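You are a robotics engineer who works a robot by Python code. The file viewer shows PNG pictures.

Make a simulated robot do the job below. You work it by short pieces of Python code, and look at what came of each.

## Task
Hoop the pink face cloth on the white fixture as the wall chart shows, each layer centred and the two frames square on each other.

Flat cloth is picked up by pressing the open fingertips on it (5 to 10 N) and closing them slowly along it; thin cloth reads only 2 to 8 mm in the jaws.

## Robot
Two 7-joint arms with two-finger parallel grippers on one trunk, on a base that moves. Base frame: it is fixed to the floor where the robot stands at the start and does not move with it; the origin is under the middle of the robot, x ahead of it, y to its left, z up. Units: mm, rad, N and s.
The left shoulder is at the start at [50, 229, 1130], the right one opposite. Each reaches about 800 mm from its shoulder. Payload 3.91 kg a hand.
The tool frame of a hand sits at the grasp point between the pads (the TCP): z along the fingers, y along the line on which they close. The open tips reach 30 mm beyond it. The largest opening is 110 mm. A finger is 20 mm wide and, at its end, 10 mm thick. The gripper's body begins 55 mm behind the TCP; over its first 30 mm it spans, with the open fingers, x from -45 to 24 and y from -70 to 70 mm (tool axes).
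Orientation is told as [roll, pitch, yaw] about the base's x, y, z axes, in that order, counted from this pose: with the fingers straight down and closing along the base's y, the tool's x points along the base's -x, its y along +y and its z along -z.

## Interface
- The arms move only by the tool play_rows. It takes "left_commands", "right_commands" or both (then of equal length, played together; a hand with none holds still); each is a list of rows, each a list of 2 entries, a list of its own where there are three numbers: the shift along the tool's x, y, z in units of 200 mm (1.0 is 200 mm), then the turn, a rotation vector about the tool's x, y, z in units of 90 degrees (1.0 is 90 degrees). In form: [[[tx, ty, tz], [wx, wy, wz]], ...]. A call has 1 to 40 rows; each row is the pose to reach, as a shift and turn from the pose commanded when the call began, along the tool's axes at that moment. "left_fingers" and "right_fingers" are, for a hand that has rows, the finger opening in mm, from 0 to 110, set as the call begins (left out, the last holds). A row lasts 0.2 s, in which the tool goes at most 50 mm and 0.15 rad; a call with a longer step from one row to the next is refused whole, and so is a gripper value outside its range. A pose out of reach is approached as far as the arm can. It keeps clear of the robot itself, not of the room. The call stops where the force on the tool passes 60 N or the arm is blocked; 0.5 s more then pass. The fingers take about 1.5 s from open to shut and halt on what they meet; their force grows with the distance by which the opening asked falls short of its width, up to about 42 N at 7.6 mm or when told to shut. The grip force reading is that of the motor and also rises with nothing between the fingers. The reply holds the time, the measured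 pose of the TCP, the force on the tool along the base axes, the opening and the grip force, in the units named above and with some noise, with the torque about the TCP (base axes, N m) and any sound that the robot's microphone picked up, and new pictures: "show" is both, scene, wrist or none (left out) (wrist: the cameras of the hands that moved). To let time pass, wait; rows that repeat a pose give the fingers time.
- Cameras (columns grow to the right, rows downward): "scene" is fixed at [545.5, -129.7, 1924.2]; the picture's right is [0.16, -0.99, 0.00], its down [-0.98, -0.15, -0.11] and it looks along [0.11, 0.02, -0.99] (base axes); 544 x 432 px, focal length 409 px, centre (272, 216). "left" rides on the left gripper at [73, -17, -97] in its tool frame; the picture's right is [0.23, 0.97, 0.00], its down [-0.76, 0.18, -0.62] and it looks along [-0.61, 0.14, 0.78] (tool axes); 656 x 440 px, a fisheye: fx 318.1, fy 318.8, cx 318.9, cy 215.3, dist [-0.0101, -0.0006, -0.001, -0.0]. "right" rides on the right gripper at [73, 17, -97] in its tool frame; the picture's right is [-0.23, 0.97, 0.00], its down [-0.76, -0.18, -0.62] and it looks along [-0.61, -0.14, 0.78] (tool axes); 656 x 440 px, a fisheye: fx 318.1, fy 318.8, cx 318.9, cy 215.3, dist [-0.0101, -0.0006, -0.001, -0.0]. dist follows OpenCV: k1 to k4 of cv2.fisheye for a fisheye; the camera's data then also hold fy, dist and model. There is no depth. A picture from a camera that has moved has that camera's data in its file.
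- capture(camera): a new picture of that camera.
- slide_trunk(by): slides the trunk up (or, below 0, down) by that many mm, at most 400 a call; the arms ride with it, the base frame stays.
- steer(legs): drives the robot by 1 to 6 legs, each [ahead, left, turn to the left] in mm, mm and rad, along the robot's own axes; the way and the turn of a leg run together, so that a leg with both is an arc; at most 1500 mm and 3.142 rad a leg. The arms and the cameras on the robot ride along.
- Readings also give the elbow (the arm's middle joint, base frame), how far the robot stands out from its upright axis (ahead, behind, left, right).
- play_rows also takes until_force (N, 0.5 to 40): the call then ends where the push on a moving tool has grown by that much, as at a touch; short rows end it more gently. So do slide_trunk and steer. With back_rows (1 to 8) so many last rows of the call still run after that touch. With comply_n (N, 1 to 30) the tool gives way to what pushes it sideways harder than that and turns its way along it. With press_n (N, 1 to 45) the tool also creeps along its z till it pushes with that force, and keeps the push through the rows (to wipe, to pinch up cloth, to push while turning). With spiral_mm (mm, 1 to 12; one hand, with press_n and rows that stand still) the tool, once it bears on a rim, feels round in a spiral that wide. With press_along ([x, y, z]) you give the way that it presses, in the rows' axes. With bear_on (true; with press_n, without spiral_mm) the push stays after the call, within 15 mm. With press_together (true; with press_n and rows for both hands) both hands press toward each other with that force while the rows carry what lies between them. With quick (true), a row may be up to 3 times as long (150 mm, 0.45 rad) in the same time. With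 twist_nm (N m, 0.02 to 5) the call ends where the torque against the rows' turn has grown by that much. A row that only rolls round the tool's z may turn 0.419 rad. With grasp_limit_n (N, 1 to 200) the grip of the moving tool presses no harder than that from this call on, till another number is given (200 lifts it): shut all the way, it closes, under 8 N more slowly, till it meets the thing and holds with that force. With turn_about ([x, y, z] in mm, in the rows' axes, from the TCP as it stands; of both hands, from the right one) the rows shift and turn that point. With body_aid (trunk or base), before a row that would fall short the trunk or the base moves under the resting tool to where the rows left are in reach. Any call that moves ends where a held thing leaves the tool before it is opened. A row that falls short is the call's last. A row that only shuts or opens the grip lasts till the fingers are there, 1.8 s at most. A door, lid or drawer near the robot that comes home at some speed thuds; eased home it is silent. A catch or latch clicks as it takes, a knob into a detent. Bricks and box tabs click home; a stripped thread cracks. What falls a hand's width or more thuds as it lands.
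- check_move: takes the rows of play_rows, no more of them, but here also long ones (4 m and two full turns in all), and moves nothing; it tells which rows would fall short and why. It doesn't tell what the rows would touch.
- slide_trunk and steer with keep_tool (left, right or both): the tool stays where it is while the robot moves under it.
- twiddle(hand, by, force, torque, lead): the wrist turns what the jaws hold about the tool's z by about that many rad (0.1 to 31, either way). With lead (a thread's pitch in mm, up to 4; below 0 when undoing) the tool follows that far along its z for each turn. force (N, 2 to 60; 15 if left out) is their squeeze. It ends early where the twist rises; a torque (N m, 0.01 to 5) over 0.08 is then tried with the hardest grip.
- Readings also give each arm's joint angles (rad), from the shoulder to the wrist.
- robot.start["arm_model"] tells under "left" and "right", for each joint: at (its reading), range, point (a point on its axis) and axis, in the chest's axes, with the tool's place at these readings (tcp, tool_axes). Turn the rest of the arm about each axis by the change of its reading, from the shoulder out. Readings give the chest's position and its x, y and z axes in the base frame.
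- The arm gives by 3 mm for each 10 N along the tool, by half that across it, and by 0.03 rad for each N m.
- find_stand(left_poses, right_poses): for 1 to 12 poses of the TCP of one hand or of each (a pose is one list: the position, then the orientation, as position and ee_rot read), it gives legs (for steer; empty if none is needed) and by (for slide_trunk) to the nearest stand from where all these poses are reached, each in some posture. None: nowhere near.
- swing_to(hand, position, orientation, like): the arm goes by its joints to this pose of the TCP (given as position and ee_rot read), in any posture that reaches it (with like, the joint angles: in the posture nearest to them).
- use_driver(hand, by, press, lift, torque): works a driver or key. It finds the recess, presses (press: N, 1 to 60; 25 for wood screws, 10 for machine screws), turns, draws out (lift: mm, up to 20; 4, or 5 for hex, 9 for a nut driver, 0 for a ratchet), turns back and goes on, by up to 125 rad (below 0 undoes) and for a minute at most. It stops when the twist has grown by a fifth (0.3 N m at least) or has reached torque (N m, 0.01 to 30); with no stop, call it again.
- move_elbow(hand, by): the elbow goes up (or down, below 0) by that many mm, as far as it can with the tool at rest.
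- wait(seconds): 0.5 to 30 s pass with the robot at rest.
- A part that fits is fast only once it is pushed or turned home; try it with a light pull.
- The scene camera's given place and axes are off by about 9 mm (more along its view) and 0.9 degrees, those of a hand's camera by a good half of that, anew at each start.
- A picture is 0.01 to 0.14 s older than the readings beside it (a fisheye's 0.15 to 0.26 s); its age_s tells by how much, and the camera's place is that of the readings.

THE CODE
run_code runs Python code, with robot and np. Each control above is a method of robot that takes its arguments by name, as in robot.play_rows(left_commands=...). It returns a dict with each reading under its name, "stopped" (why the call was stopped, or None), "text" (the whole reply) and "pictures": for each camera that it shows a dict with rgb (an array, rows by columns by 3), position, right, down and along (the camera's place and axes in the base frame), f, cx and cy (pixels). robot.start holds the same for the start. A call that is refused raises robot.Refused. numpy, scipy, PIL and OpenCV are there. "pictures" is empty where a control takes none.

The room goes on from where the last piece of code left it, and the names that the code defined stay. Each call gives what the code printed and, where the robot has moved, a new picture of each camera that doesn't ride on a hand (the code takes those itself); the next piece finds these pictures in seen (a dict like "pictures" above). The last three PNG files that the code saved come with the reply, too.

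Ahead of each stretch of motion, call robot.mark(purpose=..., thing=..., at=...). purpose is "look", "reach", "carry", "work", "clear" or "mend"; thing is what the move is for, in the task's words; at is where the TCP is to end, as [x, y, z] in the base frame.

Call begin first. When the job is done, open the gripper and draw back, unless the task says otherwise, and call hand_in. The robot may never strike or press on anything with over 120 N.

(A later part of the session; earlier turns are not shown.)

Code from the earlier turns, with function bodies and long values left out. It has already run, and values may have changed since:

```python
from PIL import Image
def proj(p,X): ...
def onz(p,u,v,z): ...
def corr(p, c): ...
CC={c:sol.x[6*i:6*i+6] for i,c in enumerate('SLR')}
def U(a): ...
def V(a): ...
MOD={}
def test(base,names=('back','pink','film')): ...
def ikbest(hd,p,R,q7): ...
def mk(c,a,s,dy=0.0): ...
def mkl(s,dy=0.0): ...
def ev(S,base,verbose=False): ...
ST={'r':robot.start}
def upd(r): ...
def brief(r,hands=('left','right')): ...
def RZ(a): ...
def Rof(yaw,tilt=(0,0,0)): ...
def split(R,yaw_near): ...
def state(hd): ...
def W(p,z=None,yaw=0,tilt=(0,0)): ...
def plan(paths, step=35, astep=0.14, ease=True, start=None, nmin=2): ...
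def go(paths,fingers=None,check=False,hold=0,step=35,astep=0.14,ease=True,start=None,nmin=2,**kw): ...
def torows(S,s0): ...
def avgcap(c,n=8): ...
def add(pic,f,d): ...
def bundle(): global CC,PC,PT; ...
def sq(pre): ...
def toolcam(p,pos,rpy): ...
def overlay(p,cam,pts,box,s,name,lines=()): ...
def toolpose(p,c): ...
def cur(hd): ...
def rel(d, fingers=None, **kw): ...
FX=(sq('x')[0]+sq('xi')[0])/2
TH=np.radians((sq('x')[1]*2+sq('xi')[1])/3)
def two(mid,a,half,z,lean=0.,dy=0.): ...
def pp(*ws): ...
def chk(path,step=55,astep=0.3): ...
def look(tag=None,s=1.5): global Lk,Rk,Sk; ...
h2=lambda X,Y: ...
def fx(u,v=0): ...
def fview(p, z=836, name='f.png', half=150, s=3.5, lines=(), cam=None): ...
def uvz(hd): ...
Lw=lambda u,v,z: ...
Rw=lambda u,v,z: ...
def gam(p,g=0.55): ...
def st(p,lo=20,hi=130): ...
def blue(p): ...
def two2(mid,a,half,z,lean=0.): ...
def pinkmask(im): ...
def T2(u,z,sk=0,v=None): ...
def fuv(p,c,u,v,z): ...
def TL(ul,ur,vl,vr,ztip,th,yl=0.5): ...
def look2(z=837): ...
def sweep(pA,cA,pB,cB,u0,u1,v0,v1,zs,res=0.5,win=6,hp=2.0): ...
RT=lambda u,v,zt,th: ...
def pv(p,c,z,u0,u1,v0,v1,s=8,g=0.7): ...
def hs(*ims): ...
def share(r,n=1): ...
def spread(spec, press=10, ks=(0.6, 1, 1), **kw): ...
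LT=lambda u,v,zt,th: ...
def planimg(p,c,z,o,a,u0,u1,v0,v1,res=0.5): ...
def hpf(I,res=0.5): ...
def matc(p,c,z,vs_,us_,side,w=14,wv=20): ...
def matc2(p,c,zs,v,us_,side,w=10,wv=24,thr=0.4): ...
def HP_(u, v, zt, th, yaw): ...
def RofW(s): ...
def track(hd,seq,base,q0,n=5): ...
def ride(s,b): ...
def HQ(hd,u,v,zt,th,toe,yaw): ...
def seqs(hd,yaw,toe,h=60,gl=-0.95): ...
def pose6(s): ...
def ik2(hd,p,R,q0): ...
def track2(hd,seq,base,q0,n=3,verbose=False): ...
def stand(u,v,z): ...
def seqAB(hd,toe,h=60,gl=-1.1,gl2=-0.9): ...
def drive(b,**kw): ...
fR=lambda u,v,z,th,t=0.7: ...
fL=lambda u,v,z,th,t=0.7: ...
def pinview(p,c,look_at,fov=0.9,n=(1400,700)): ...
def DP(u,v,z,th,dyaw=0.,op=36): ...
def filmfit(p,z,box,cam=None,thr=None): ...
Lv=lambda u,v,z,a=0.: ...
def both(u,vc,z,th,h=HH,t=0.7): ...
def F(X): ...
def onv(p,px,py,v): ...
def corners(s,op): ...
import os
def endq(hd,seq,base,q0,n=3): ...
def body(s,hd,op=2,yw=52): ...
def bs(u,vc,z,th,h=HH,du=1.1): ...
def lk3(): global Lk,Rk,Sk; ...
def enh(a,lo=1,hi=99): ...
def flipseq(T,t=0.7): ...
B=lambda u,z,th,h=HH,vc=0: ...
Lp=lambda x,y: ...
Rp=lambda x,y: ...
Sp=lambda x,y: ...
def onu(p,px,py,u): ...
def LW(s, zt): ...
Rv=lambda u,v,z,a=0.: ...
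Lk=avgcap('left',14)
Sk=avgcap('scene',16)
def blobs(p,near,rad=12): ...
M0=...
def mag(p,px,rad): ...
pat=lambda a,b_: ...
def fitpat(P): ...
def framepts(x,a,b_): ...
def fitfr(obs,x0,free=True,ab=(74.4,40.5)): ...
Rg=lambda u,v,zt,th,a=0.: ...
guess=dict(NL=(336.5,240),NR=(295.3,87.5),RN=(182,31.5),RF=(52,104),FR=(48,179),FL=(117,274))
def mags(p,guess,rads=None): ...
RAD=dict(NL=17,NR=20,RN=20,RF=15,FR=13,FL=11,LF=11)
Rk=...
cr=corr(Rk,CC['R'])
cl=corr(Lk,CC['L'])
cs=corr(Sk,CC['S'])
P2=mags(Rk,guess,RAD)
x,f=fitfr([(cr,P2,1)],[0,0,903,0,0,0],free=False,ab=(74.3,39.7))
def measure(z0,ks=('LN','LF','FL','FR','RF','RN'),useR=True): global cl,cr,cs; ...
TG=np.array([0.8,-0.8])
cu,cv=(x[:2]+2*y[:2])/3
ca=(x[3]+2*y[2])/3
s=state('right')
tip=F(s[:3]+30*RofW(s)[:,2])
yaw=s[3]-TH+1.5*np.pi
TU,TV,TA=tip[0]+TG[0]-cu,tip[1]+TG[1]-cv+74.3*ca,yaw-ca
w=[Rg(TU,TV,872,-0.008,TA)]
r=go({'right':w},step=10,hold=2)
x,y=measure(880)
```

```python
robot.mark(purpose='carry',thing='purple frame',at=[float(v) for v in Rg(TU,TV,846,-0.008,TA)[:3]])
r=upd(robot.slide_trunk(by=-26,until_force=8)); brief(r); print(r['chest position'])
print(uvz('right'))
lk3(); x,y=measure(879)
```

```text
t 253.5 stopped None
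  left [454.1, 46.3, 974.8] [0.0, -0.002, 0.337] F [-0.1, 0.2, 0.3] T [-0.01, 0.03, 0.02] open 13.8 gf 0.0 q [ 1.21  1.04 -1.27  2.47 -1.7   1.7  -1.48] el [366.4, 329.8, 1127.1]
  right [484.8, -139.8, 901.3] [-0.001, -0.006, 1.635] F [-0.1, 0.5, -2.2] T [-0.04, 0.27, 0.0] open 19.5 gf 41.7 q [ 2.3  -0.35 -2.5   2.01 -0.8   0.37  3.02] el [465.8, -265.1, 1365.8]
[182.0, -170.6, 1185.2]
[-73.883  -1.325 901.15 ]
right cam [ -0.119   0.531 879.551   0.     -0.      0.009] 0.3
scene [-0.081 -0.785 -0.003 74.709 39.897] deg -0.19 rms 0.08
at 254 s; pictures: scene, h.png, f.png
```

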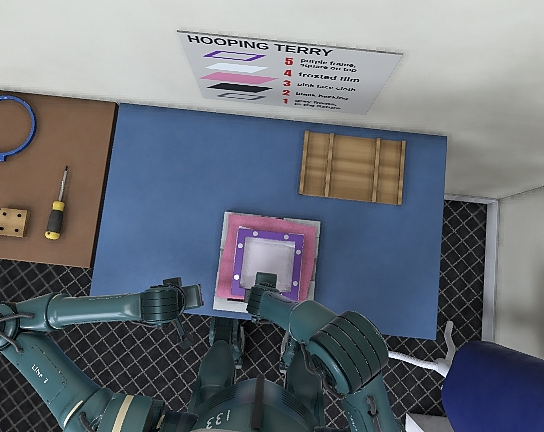

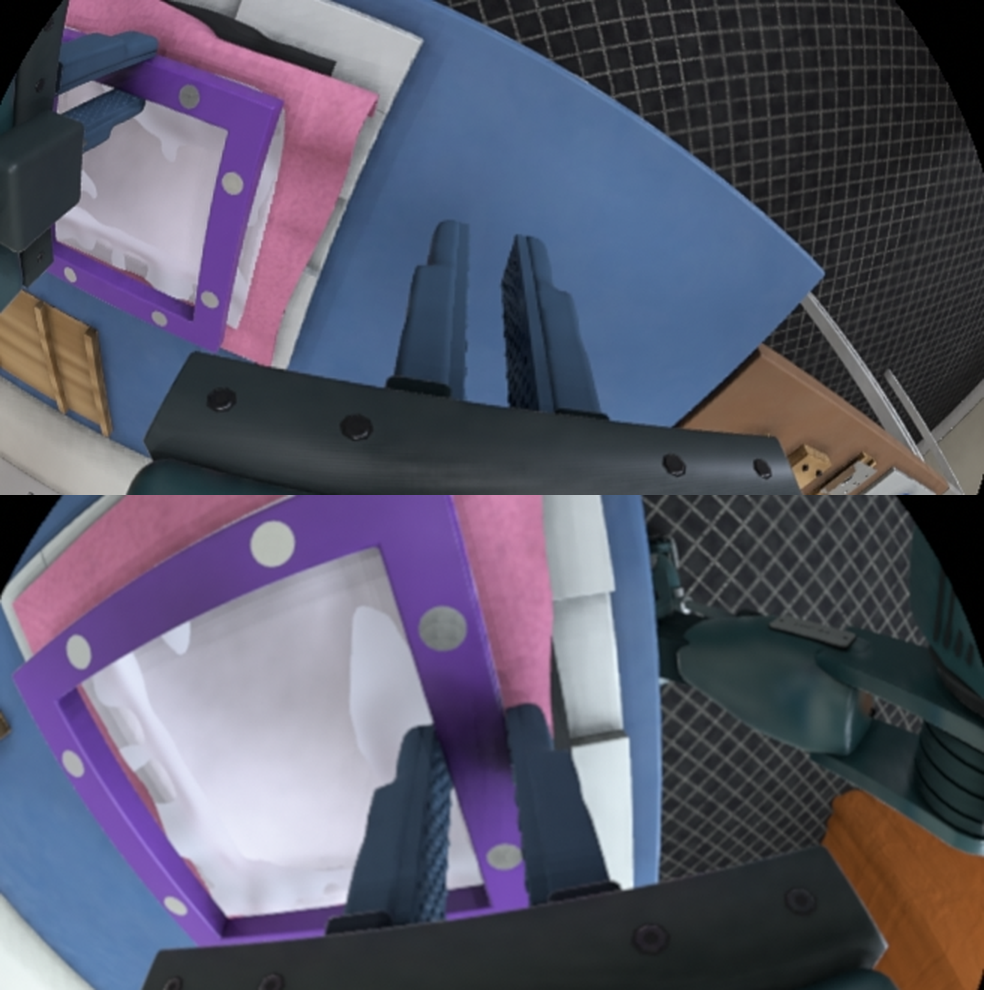

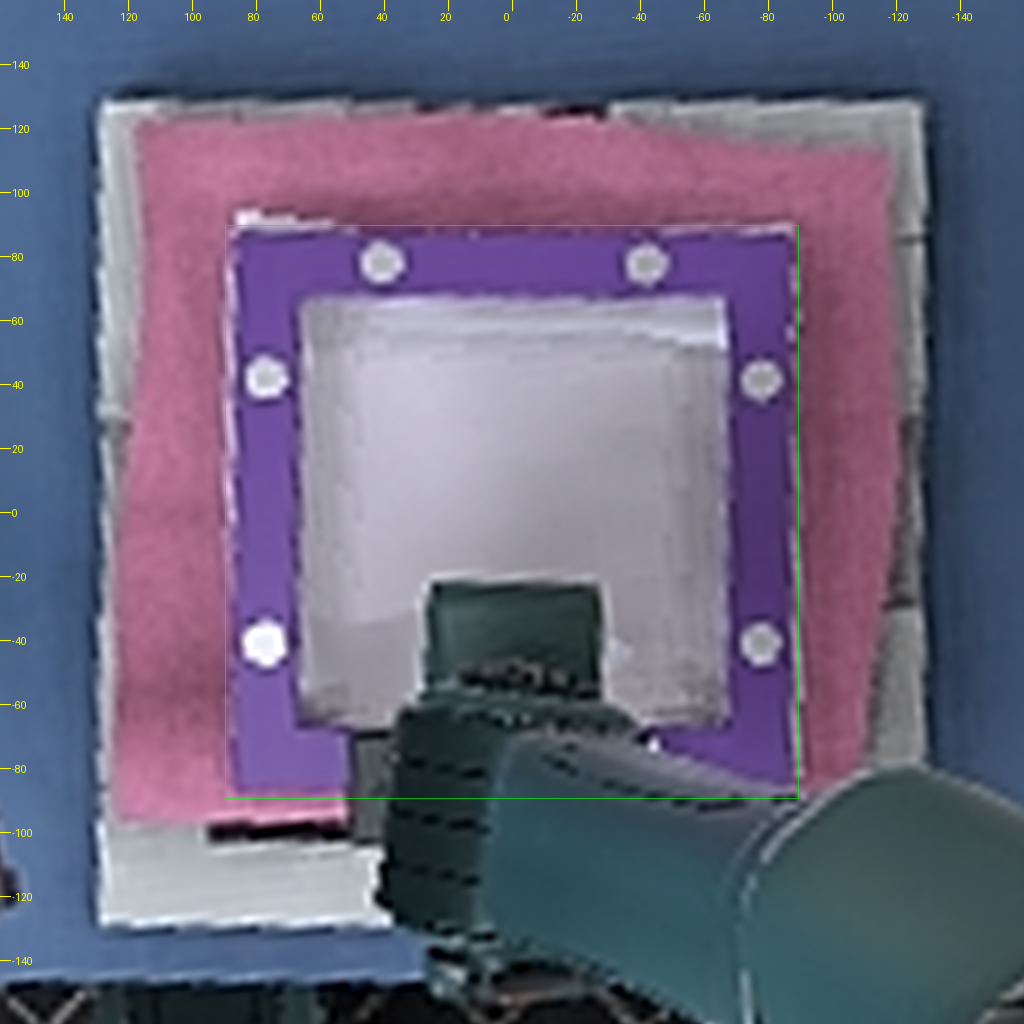

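```python
r=upd(robot.slide_trunk(by=-32,until_force=8)); brief(r); print(r['chest position']); print([l for l in r['text'].split('\n') if 'sound' in l or 'heard' in l or 'stop' in l])
print(uvz('right'))
lk3(); x,y=measure(855)
```

```text
t 256.0 stopped the force on the tool changed by as much as was asked; the commanded pose is now the measured one
  left [454.4, 45.8, 948.7] [0.0, -0.002, 0.337] F [0.7, 0.4, -0.1] T [0.02, 0.05, 0.03] open 13.8 gf 0.1 q [ 1.21  1.03 -1.25  2.47 -1.69  1.71 -1.48] el [363.4, 330.0, 1101.1]
  right [484.6, -139.6, 876.4] [-0.012, -0.003, 1.635] F [-0.6, 0.7, -0.6] T [-0.02, 0.21, 0.0] open 19.5 gf 41.9 q [ 2.33 -0.35 -2.48  2.02 -0.79  0.37  3.02] el [462.1, -261.3, 1343.1]
[182.2, -170.5, 1153.0]
['stopped: the force on the tool changed by as much as was asked; the commanded pose is now the measured one']
[-73.046  -1.099 876.456]
right cam [  2.054   0.603 856.399  -0.001  -0.004  -0.009] 0.4
scene [ 0.624  0.087 -0.002 74.6   39.857] deg -0.14 rms 0.06
at 256 s; pictures: scene, h.png, f.png
```

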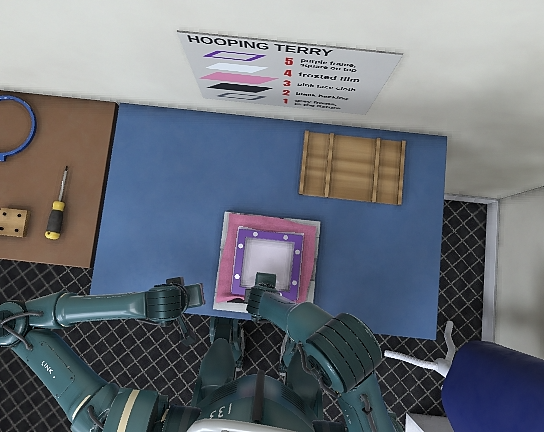

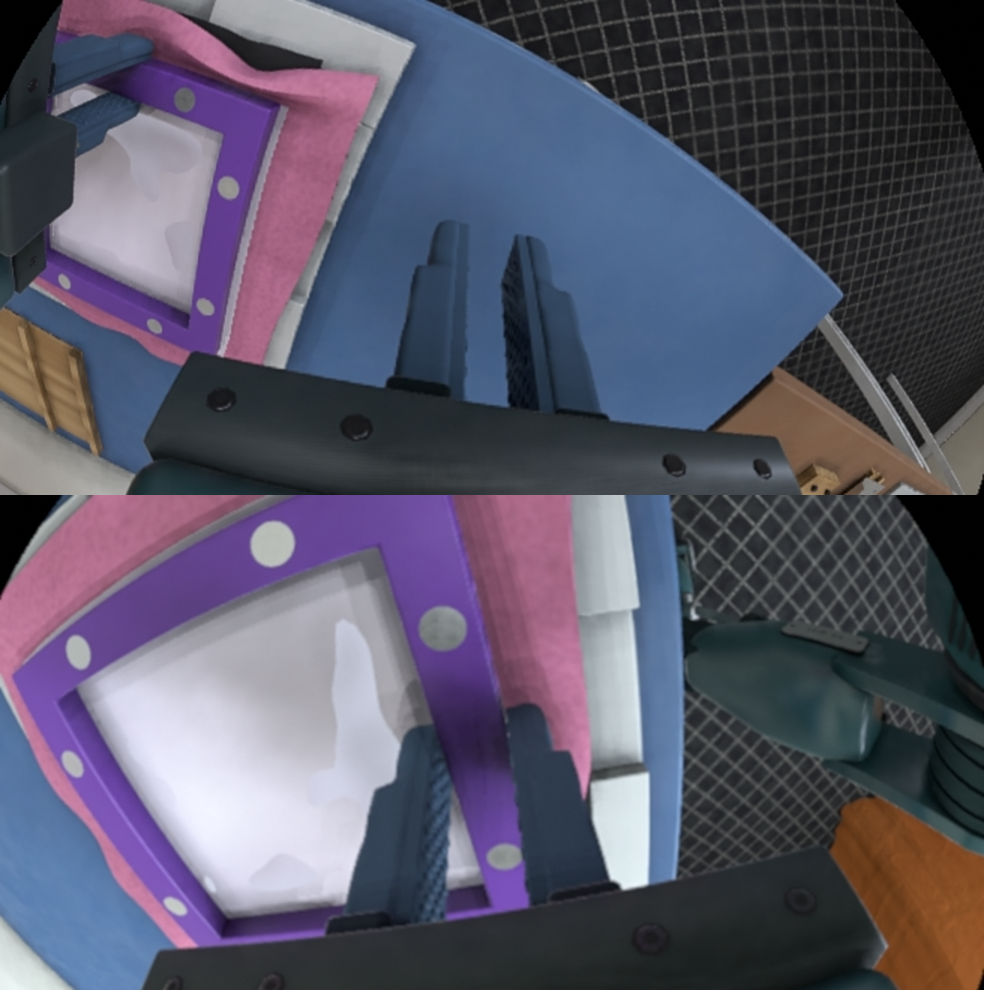

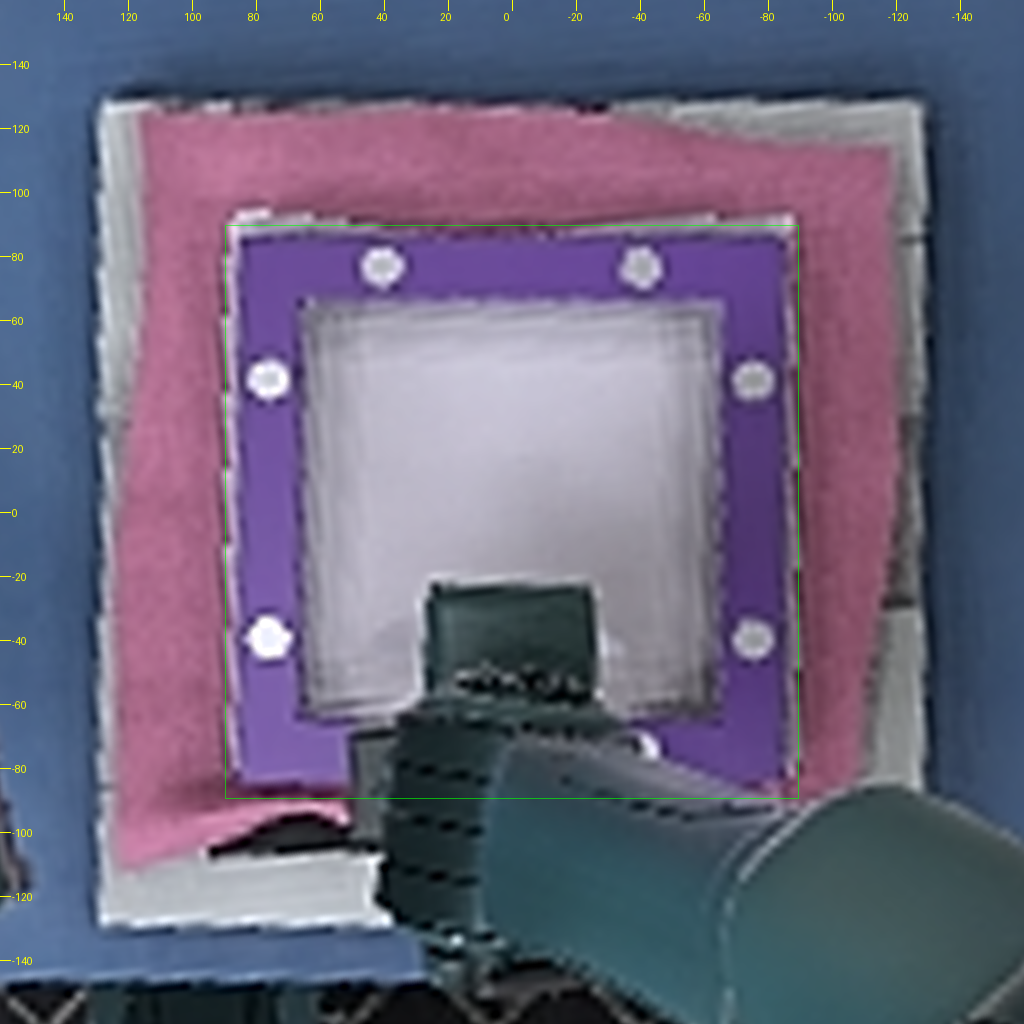

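```python
s=state('right')
robot.mark(purpose='work',thing='purple frame',at=[float(v) for v in s[:3]])
z0=[[0,0,0],[0,0,0]]
r=upd(robot.play_rows(right_commands=[z0]*6,press_n=18)); brief(r,['right']); print([l for l in r['text'].split('\n') if not l.startswith(('left_','right_','chest','trunk','robot','stands','clock'))])
print(uvz('right'))
lk3(); x,y=measure(855)
os.remove('f.png')
```

```text
t 256.3 stopped None
  right [484.7, -139.5, 876.4] [-0.012, -0.003, 1.635] F [-0.1, -0.5, -1.1] T [-0.04, 0.18, -0.03] open 19.5 gf 41.8 q [ 2.33 -0.35 -2.48  2.02 -0.79  0.37  3.02] el [458.5, -260.2, 1341.6]
["right hand out of reach, approached as far as the arm can: row 1 (row 1: the arm would meet the robot's body; short by 0.0 mm and 0.0 rad)", "right joints allow a turn about the tool's z of: [0.0, -6.283]"]
[-72.905  -1.009 876.411]
right cam [  2.242   0.675 856.356  -0.001  -0.004  -0.009] 0.3
scene [ 0.629  0.098 -0.003 74.632 39.859] deg -0.15 rms 0.08
at 256 s; pictures: scene, h.png
```

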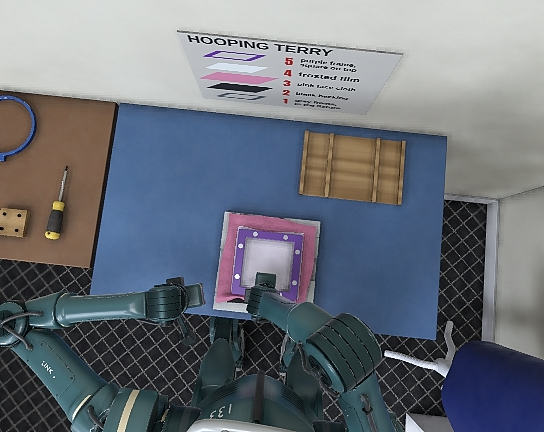

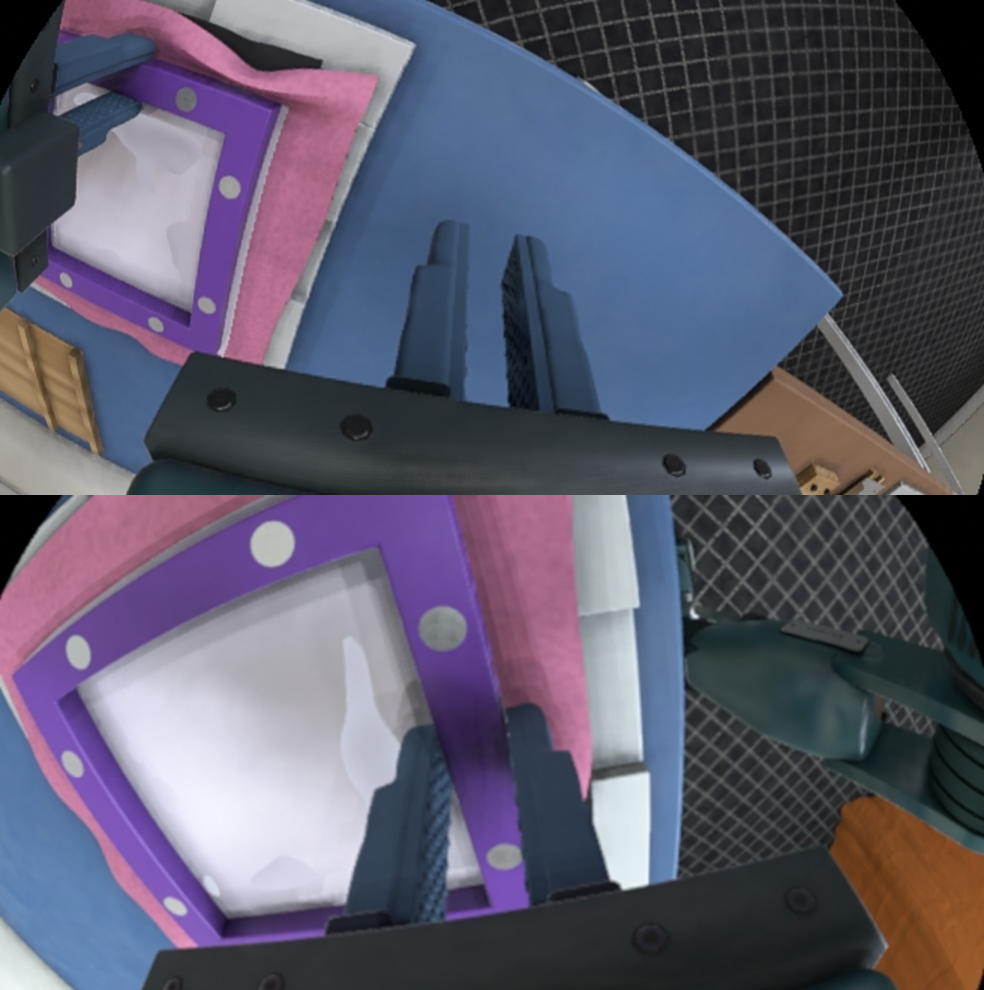

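```python
def other(r): return [l for l in r['text'].split('\n') if not l.startswith(('left_','right_p','right_e','right_f','right_w','right_o','right_g','right_j','chest a','trunk','robot','stands','clock','right joints'))]
r=upd(robot.slide_trunk(by=-7,until_force=32)); brief(r,['right']); print(other(r))
print(uvz('right'))
lk3(); x,y=measure(855)
os.remove('f.png')
```

```text
t 257.4 stopped None
  right [485.6, -138.8, 875.0] [-0.024, -0.001, 1.636] F [-1.3, -0.5, 16.7] T [-0.09, 0.04, 0.03] open 19.5 gf 41.7 q [ 2.35 -0.35 -2.48  2.03 -0.79  0.38  3.02] el [457.1, -262.6, 1334.5]
['chest position: [181.1, -170.8, 1148.2]']
[-72.489  -0.533 874.881]
right cam [  2.378   1.135 855.238   0.     -0.002  -0.017] 0.4
scene [ 0.815  0.323 -0.002 74.641 39.817] deg -0.13 rms 0.07
at 258 s; pictures: scene, h.png
```

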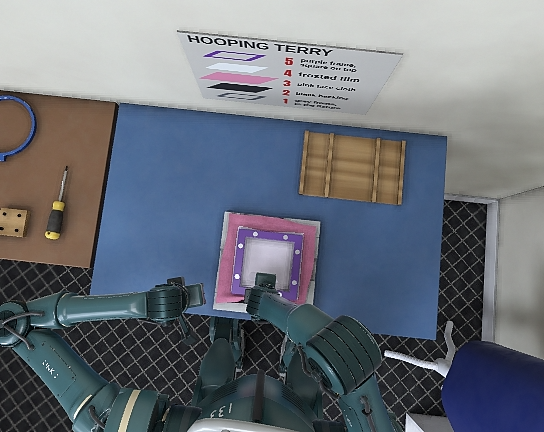

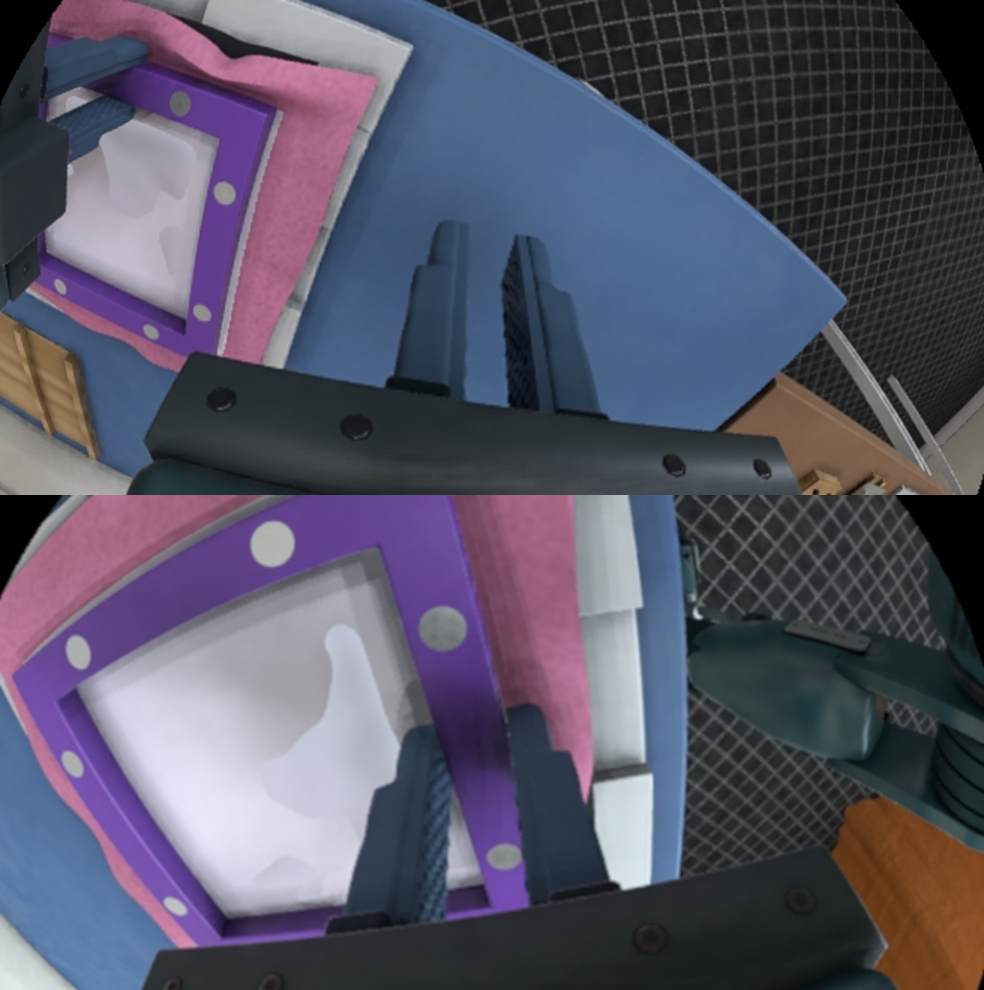

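```python
s=state('right')
robot.mark(purpose='clear',thing='purple frame',at=[float(s[0]),float(s[1]),float(s[2]+25)])
r=upd(robot.slide_trunk(by=5.5)); brief(r,['right']); print(other(r))
r=rel({'right':[[0,0,0],[0,0,2],[0,0,12],[0,0,24]]},fingers={'right':28}); print(other(r))
print(uvz('right'))
lk3()
cr=corr(Rk,CC['R']); cl=corr(Lk,CC['L']); cs=corr(Sk,CC['S'])
def fitseat(x0=(0.8,0.2,854,0,0,0),kr=('NL','NR','RN','RF','FR','FL'),kl=('NL','LN','LF','FL','FR'),ks=('LN','LF','FL','FR','RF','RN')):
    P,_,_=framepts(np.array(x0,float),74.5,39.8); obs=[]
    for nm,p,c_,kk,w_ in (('R',Rk,cr,kr,1),('L',Lk,cl,kl,1),('S',Sk,cs,ks,3)):
        D={}
        for k in kk:
            dist=np.linalg.norm(P[k]-np.array(c_['position'])); rad=4 if nm=='S' else int(318*9/dist)+1
            try: D[k]=mag(p,proj(c_,P[k]),rad)
            except Exception as e: print('miss',nm,k)
        if D:
            obs.append((c_,D,w_))
            if nm!='S' and len(D)>=4:
                x,f=fitfr([obs[-1]],x0,free=False,ab=(74.5,39.8)); print(nm,x.round(3),f.round(1))
            if nm=='S' and len(D)>=4:
                Q_={k:(lambda X:np.r_[(X-FX)[:2]@U(TH)[:2],(X-FX)[:2]@V(TH)[:2]])(onz(cs,*D[k][:2],P[k][2])) for k in D}
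                y,e=fitpat(Q_); print('scene',y.round(3),'deg',np.degrees(y[2]).round(2),'rms',round(e,2))
    x,f=fitfr(obs,x0,free=False,ab=(74.5,39.8)); P,_,_=framepts(x,74.5,39.8); print('all',x.round(3),'rms',np.sqrt(np.mean(f**2)).round(2),{k:round(float(v[2]),1) for k,v in P.items()})
    return x
x=fitseat()
```

```text
t 258.4 stopped None
  right [484.9, -139.6, 875.9] [-0.019, -0.001, 1.637] F [0.9, 0.2, 1.8] T [-0.05, 0.17, 0.01] open 19.5 gf 42.0 q [ 2.34 -0.36 -2.48  2.02 -0.79  0.37  3.02] el [456.8, -259.4, 1341.1]
['chest position: [182.9, -171.5, 1153.8]']
t 260.5 stopped None
  right [484.6, -138.6, 898.8] [-0.015, -0.002, 1.635] F [0.4, -0.5, -0.5] T [-0.02, 0.01, 0.02] open 28.5 gf 0.1 q [ 2.38 -0.3  -2.44  2.04 -0.76  0.43  3.  ] el [453.5, -276.0, 1356.9]
['chest position: [183.0, -171.6, 1153.9]']
[-73.188   0.106 898.768]
R [  2.282   2.405 855.65   -0.001  -0.002   0.002] [ 0.   0.  -0.2  0.1  0.2 -0.1 -0.1  0.1 -0.1 -0.2  0.2  0.1]
L [  1.33    2.057 854.673  -0.001  -0.      0.003] [ 0.   0.  -0.  -0.  -0.1 -0.   0.2  0.1 -0.1 -0.1]
scene [ 0.917  0.279 -0.001 74.828 39.881] deg -0.06 rms 0.07
all [  1.52    1.767 856.047  -0.003  -0.019   0.008] rms 1.0 {'NL': 855.9, 'NR': 857.4, 'RN': 857.8, 'RF': 857.2, 'FR': 856.2, 'FL': 854.7, 'LF': 854.3, 'LN': 854.9}
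at 260 s; pictures: scene, h.png, f.png
```

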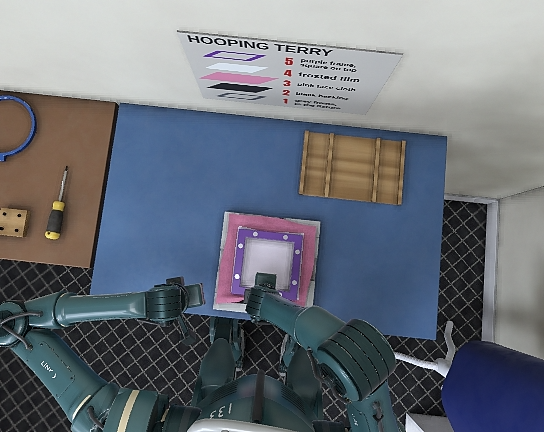

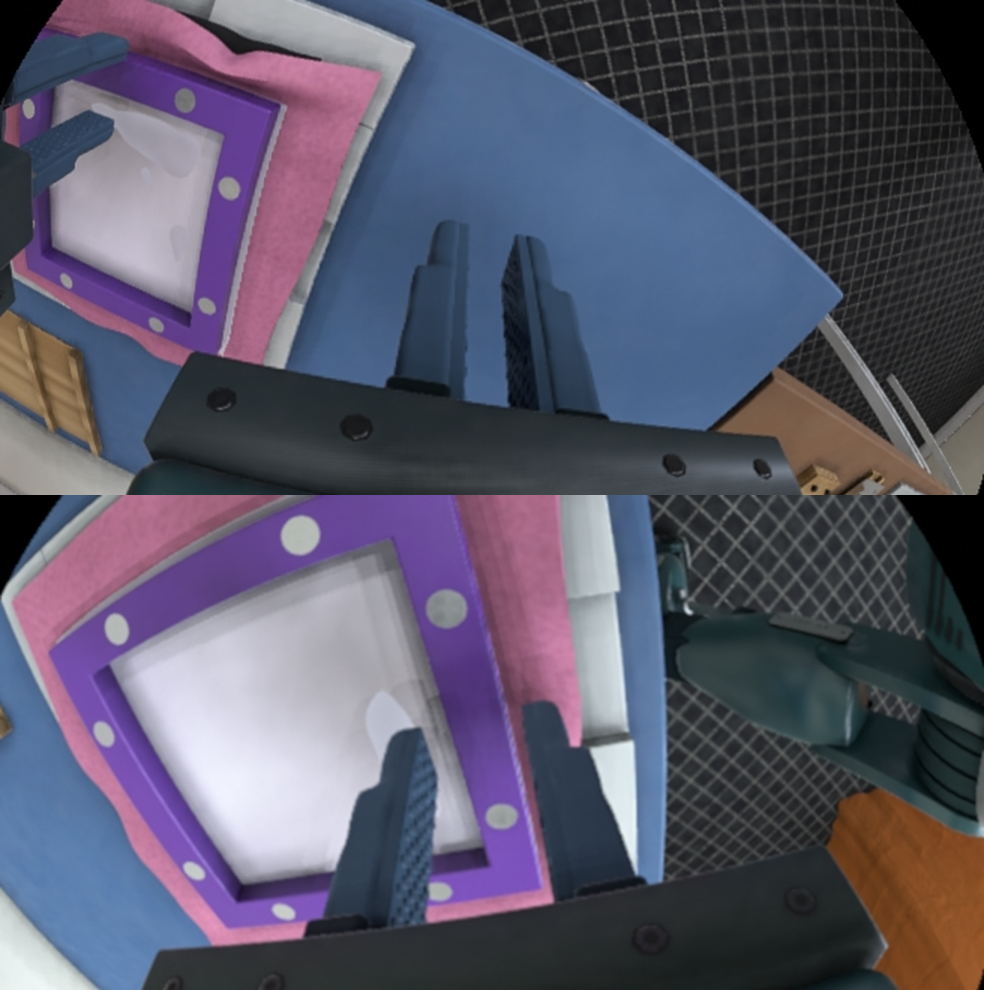

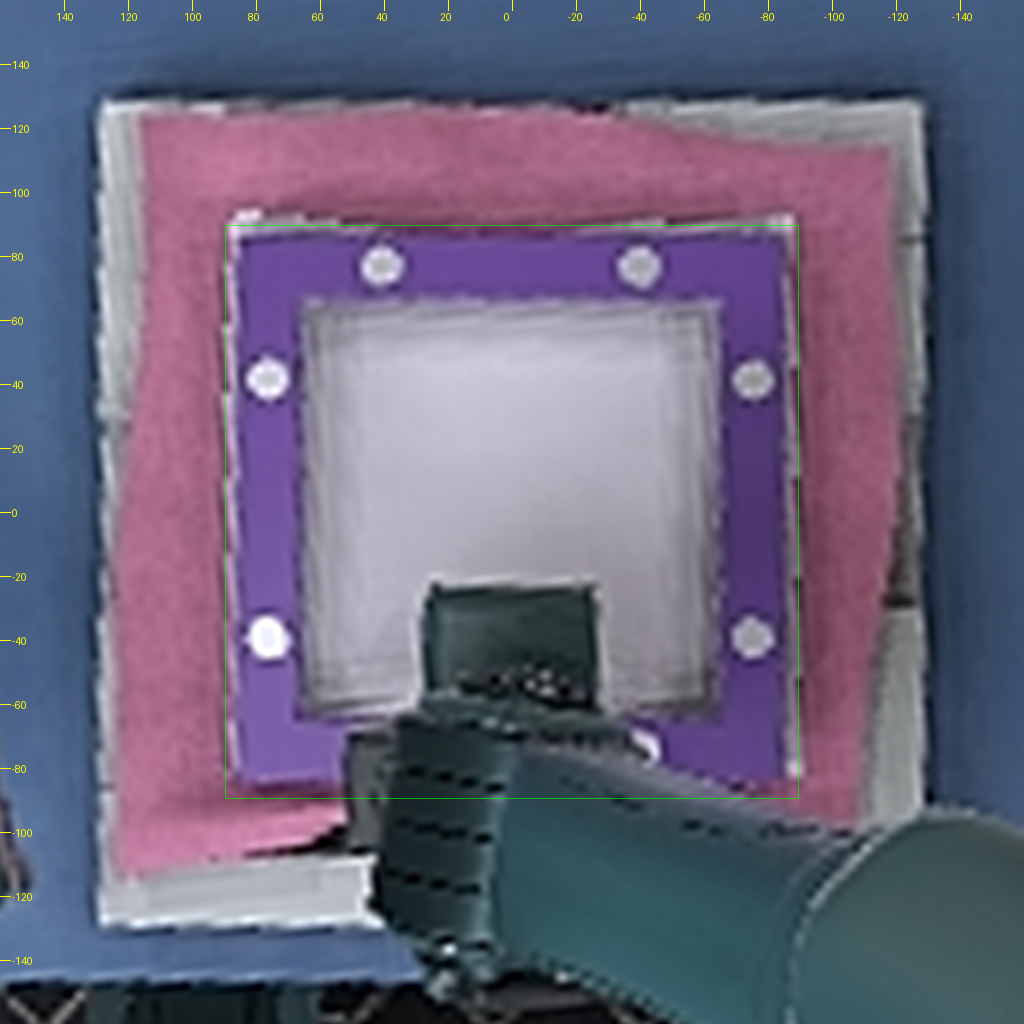

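```python
aL=state('left')[3]-TH-0.5*np.pi
wl=[Lv(-35,115,925,aL),Lv(1,74.7,895,aL)]
for aR in (0.8,1.3,1.57):
    wr=[Rv(-35,-40,905,aR/2),Rv(1,-74.1,895,aR)]
    chk({'left':wl+[Lv(1,74.7,876,aL)],'right':wr+[Rv(1,-74.1,876,aR)]},step=20,astep=0.2)
    r=ST['r']; x_,y_,a_=r['robot x, y, heading']
    print(track2('right',[state('right')]+wr+[Rv(1,-74.1,876,aR)],(x_,y_,a_,r['chest position'][2]),r['right_joint angles'],verbose=True))
```

```text
10 every row is in reach
   [ 2.16  0.05 -2.36  2.   -1.15  0.72  2.68] err 0.0 elbow [ 316. -231.  161.] wrist [346. -28. -59.]
   [ 1.82  0.39 -2.07  1.94 -1.49  1.11  2.25] err 0.0 elbow [ 337. -330.   62.] wrist [382. -63. -69.]
   [ 1.5   0.47 -1.79  1.92 -1.71  1.36  2.25] err 0.0 elbow [ 334. -352.  -23.] wrist [382. -63. -88.]
(np.float64(0.04720443518257883), np.float64(0.1016436406610195), np.float64(319.2887136062656))
11 every row is in reach
   [ 1.98  0.2  -2.18  2.   -1.37  0.95  2.53] err 0.1 elbow [ 336. -275.  113.] wrist [346. -28. -59.]
   [ 1.62  0.46 -1.85  1.94 -1.63  1.32  1.75] err 0.0 elbow [ 336. -350.    8.] wrist [382. -63. -69.]
   [ 1.5   0.47 -1.78  1.92 -1.71  1.36  1.75] err 0.0 elbow [ 334. -352.  -24.] wrist [382. -63. -88.]
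(np.float64(0.06257807621490596), np.float64(0.12794860707351674), np.float64(319.28148332675346))
11 every row is in reach
   [ 2.02  0.18 -2.22  2.   -1.33  0.91  2.38] err 0.1 elbow [ 333. -268.  122.] wrist [346. -28. -59.]
   [ 1.66  0.45 -1.9   1.94 -1.6   1.27  1.49] err 0.0 elbow [ 337. -346.   20.] wrist [382. -63. -69.]
   [ 1.5   0.47 -1.79  1.92 -1.71  1.36  1.48] err 0.0 elbow [ 334. -352.  -23.] wrist [382. -63. -88.]
(np.float64(0.08460952476097053), np.float64(0.1451850223738198), np.float64(319.2774785617845))
at 260 s; pictures: scene
```

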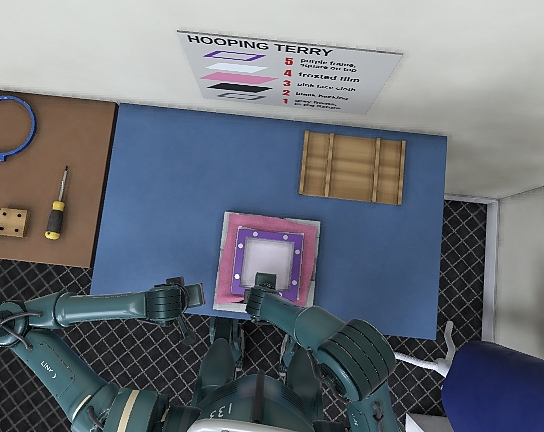

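```python
aR=0.8
wl=[Lv(-35,120,922,aL),Lv(1,74.9,892,aL)]; wr=[Rv(-32,-44,905,aR/2),Rv(1,-73.9,892,aR)]
robot.mark(purpose='reach',thing='purple frame',at=[float(v) for v in Rv(1,-73.9,885,aR)[:3]])
r=go({'left':wl,'right':wr},fingers={'left':2,'right':2},step=22,astep=0.14); print(other(r))
pl,pr=uvz('left'),uvz('right'); print(pl,pr)
if abs(pl[1]-74.9)<4 and abs(pr[1]+73.9)<4 and abs(pl[2]-892)<4 and abs(pr[2]-892)<4:
    robot.mark(purpose='work',thing='purple frame',at=[float(v) for v in Rv(1,-73.9,884,aR)[:3]])
    r=upd(robot.play_rows(left_commands=[z0]*8,right_commands=[z0]*8,press_n=18)); brief(r); print(other(r))
    print(uvz('left'),uvz('right'))
lk3()
```

```text
t 262.6 stopped None
  left [553.7, -59.3, 893.5] [0.002, -0.002, 0.337] F [0.5, 0.4, -0.3] T [0.01, 0.02, -0.01] open 0.0 gf 32.7 q [ 1.2   0.55 -1.4   1.99 -1.87  1.68 -1.48] el [462.0, 225.7, 1058.5]
  right [564.8, -209.5, 891.2] [0.002, -0.004, 2.438] F [-1.1, 0.2, 0.9] T [-0.02, -0.01, 0.0] open 0.0 gf 28.6 q [ 2.12  0.15 -2.44  1.95 -1.17  0.72  2.14] el [521.6, -407.4, 1302.4]
["left joints allow a turn about the tool's z of: [1.571, -4.538]", 'chest position: [183.0, -171.6, 1153.8]']
[  0.222  72.85  893.185] [  2.139 -76.615 890.844]
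t 264.4 stopped None
  left [554.2, -59.3, 883.9] [-0.001, -0.005, 0.337] F [-1.5, 2.2, 18.0] T [0.06, 0.17, -0.02] open 0.0 gf 32.7 q [ 1.18  0.55 -1.41  1.98 -1.89  1.66 -1.49] el [460.4, 225.6, 1052.7]
  right [564.2, -208.9, 884.3] [-0.002, 0.002, 2.437] F [-0.6, -3.1, 17.8] T [-0.06, 0.03, 0.03] open 0.0 gf 28.8 q [ 2.11  0.13 -2.45  1.94 -1.18  0.7   2.15] el [524.6, -407.9, 1298.0]
  left_mean force [-0.1, 2.28, 13.22]
  right_mean force [-0.57, -2.35, 13.86]
['right_mean force: [-0.57, -2.35, 13.86]', "left joints allow a turn about the tool's z of: [1.571, -4.712]", 'chest position: [180.4, -172.3, 1154.2]']
[  0.604  73.451 883.238] [  1.391 -75.929 884.131]
at 264 s; pictures: scene, h.png, f.png
```

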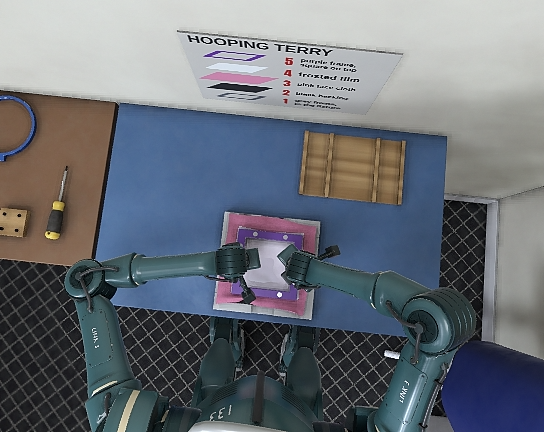

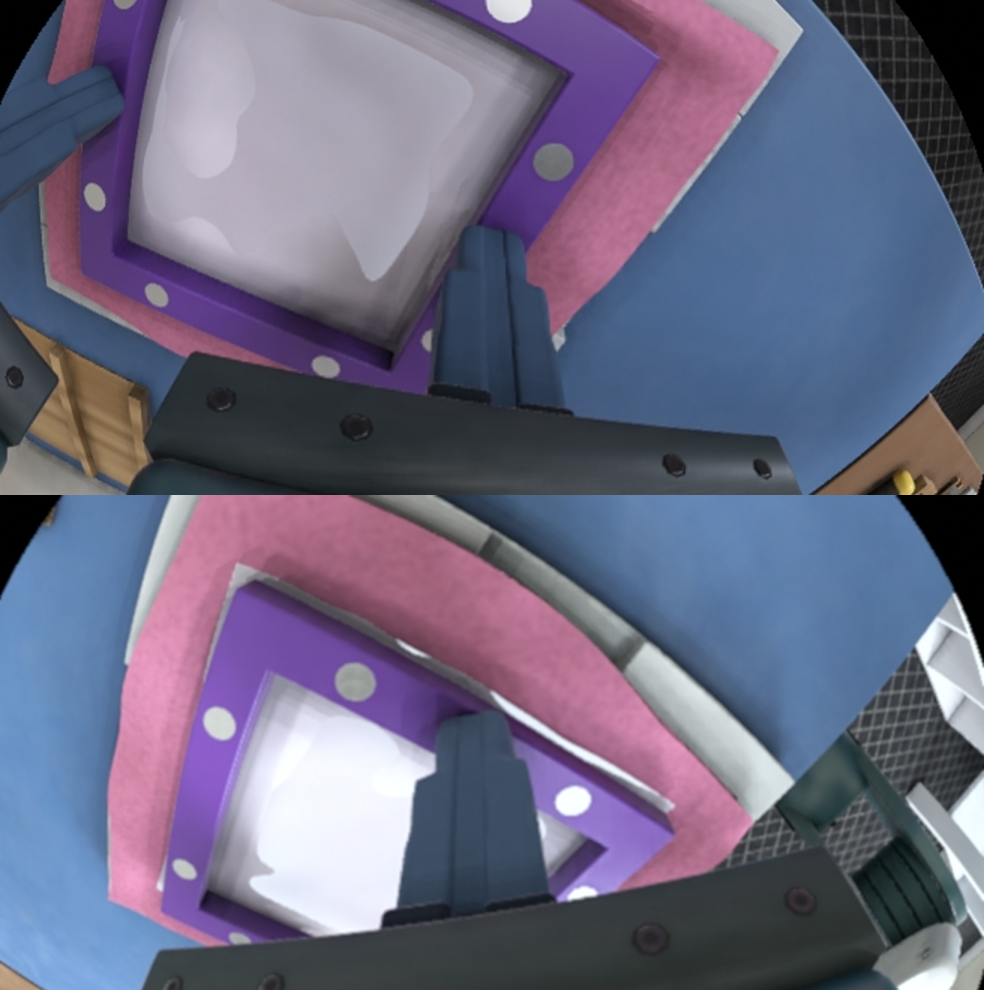

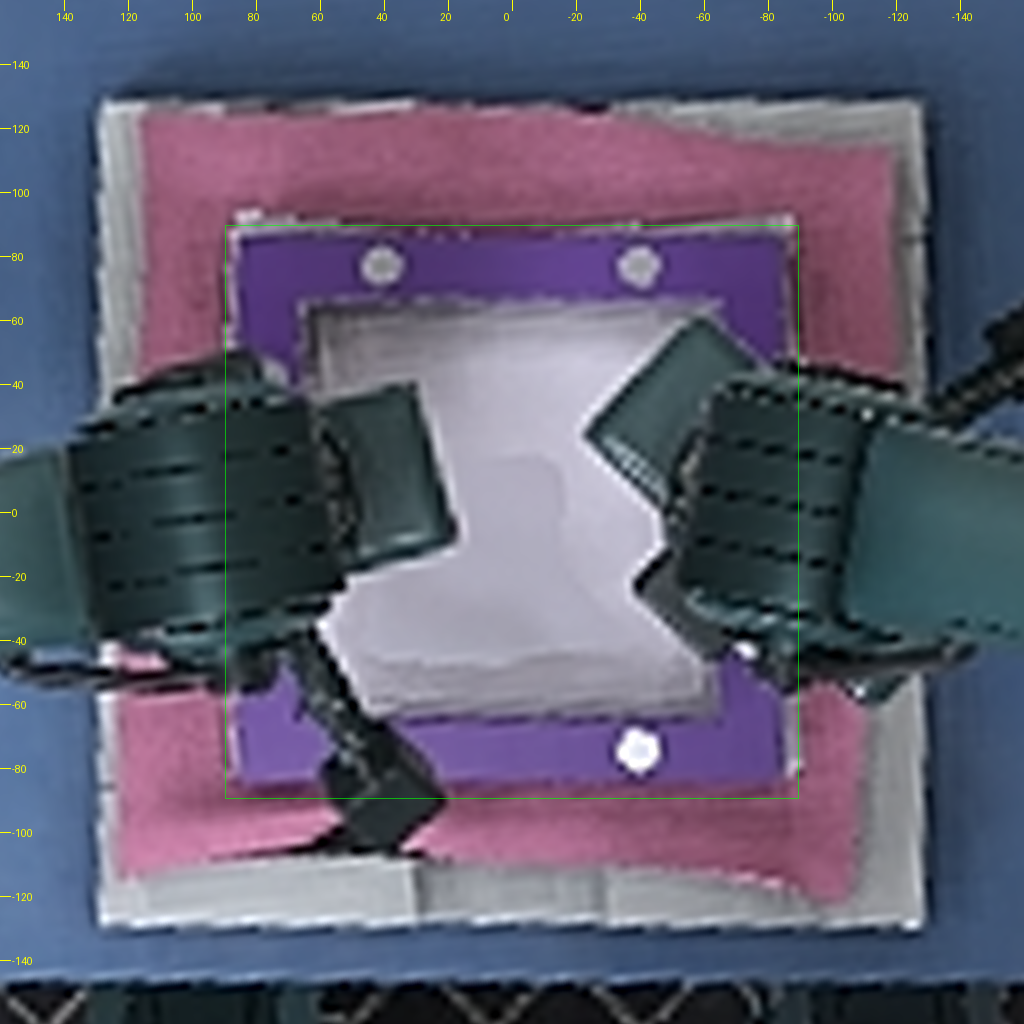

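```python
wl=[Lv(-15,120,975,aL),Lv(-40,200,1020,aL)]; wr=[Rv(-15,-115,975,aR),Rv(-40,-185,1020,aR)]
robot.mark(purpose='clear',thing='purple frame',at=[float(v) for v in wr[-1][:3]])
up=[[0,0,8],[0,0,22],[0,0,42]]
r=rel({'left':up,'right':up})
chk({'left':wl,'right':wr})
r=go({'left':wl,'right':wr},fingers={'left':70,'right':70},step=35,hold=1); print(other(r))
Lk=avgcap('left',8); Rk=avgcap('right',8); Sk=avgcap('scene',16)
cr=corr(Rk,CC['R']); cl=corr(Lk,CC['L']); cs=corr(Sk,CC['S'])
Image.fromarray(np.vstack([np.array(Image.fromarray(p['rgb'][:330]).resize((984,495),Image.LANCZOS)) for p in (Lk,Rk)])).save('h.png')
fview(Sk,841,'f.png',half=160,s=3.6,lines=())
x=fitseat(kr=(),kl=('NL','NR','LN','LF','FL','RN'),ks=tuple(M0))
```

```text
t 266.2 stopped None
  left [554.1, -61.0, 918.7] [0.0, -0.002, 0.339] F [-0.7, -1.2, -0.1] T [0.05, -0.01, -0.01] open 0.0 gf 32.0 q [ 1.24  0.55 -1.36  2.01 -1.81  1.72 -1.47] el [466.0, 226.4, 1068.1]
  right [567.7, -207.8, 918.7] [0.002, -0.005, 2.436] F [-0.4, -0.2, -0.2] T [0.0, 0.02, 0.01] open 0.0 gf 28.1 q [ 2.09  0.26 -2.3   1.96 -1.23  0.89  2.16] el [523.6, -440.2, 1295.3]
5 every row is in reach
t 267.9 stopped None
  left [503.9, 62.4, 1019.2] [-0.003, 0.001, 0.338] F [-0.1, 0.0, 0.8] T [0.0, 0.04, -0.02] open 70.1 gf 0.1 q [ 1.42  1.01 -1.18  2.27 -1.46  1.82 -1.62] el [375.5, 325.8, 1133.4]
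  right [529.1, -323.1, 1018.6] [-0.001, 0.002, 2.444] F [0.5, -0.3, 0.1] T [-0.03, -0.03, 0.0] open 70.3 gf 0.1 q [ 2.34  0.79 -2.22  2.27 -1.18  1.22  2.  ] el [437.1, -593.1, 1306.7]
["left joints allow a turn about the tool's z of: [1.396, -4.538]", 'chest position: [184.2, -170.7, 1153.3]']
miss L NR
L [ 17.035  -8.729 832.86   -0.043  -0.191  -0.084] [ 3.4 -8.9 -0.3  7.2 -1.7 -1.9 -1.8 -1.5  0.6  5.6]
scene [ 1.067  0.436 -0.002 74.793 39.899] deg -0.11 rms 0.1
all [  3.286   1.191 855.466  -0.017  -0.008   0.058] rms 4.32 {'NL': 859.4, 'NR': 860.1, 'RN': 858.4, 'RF': 853.8, 'FR': 851.5, 'FL': 850.9, 'LF': 852.6, 'LN': 857.2}
at 268 s; pictures: scene, h.png, f.png
```

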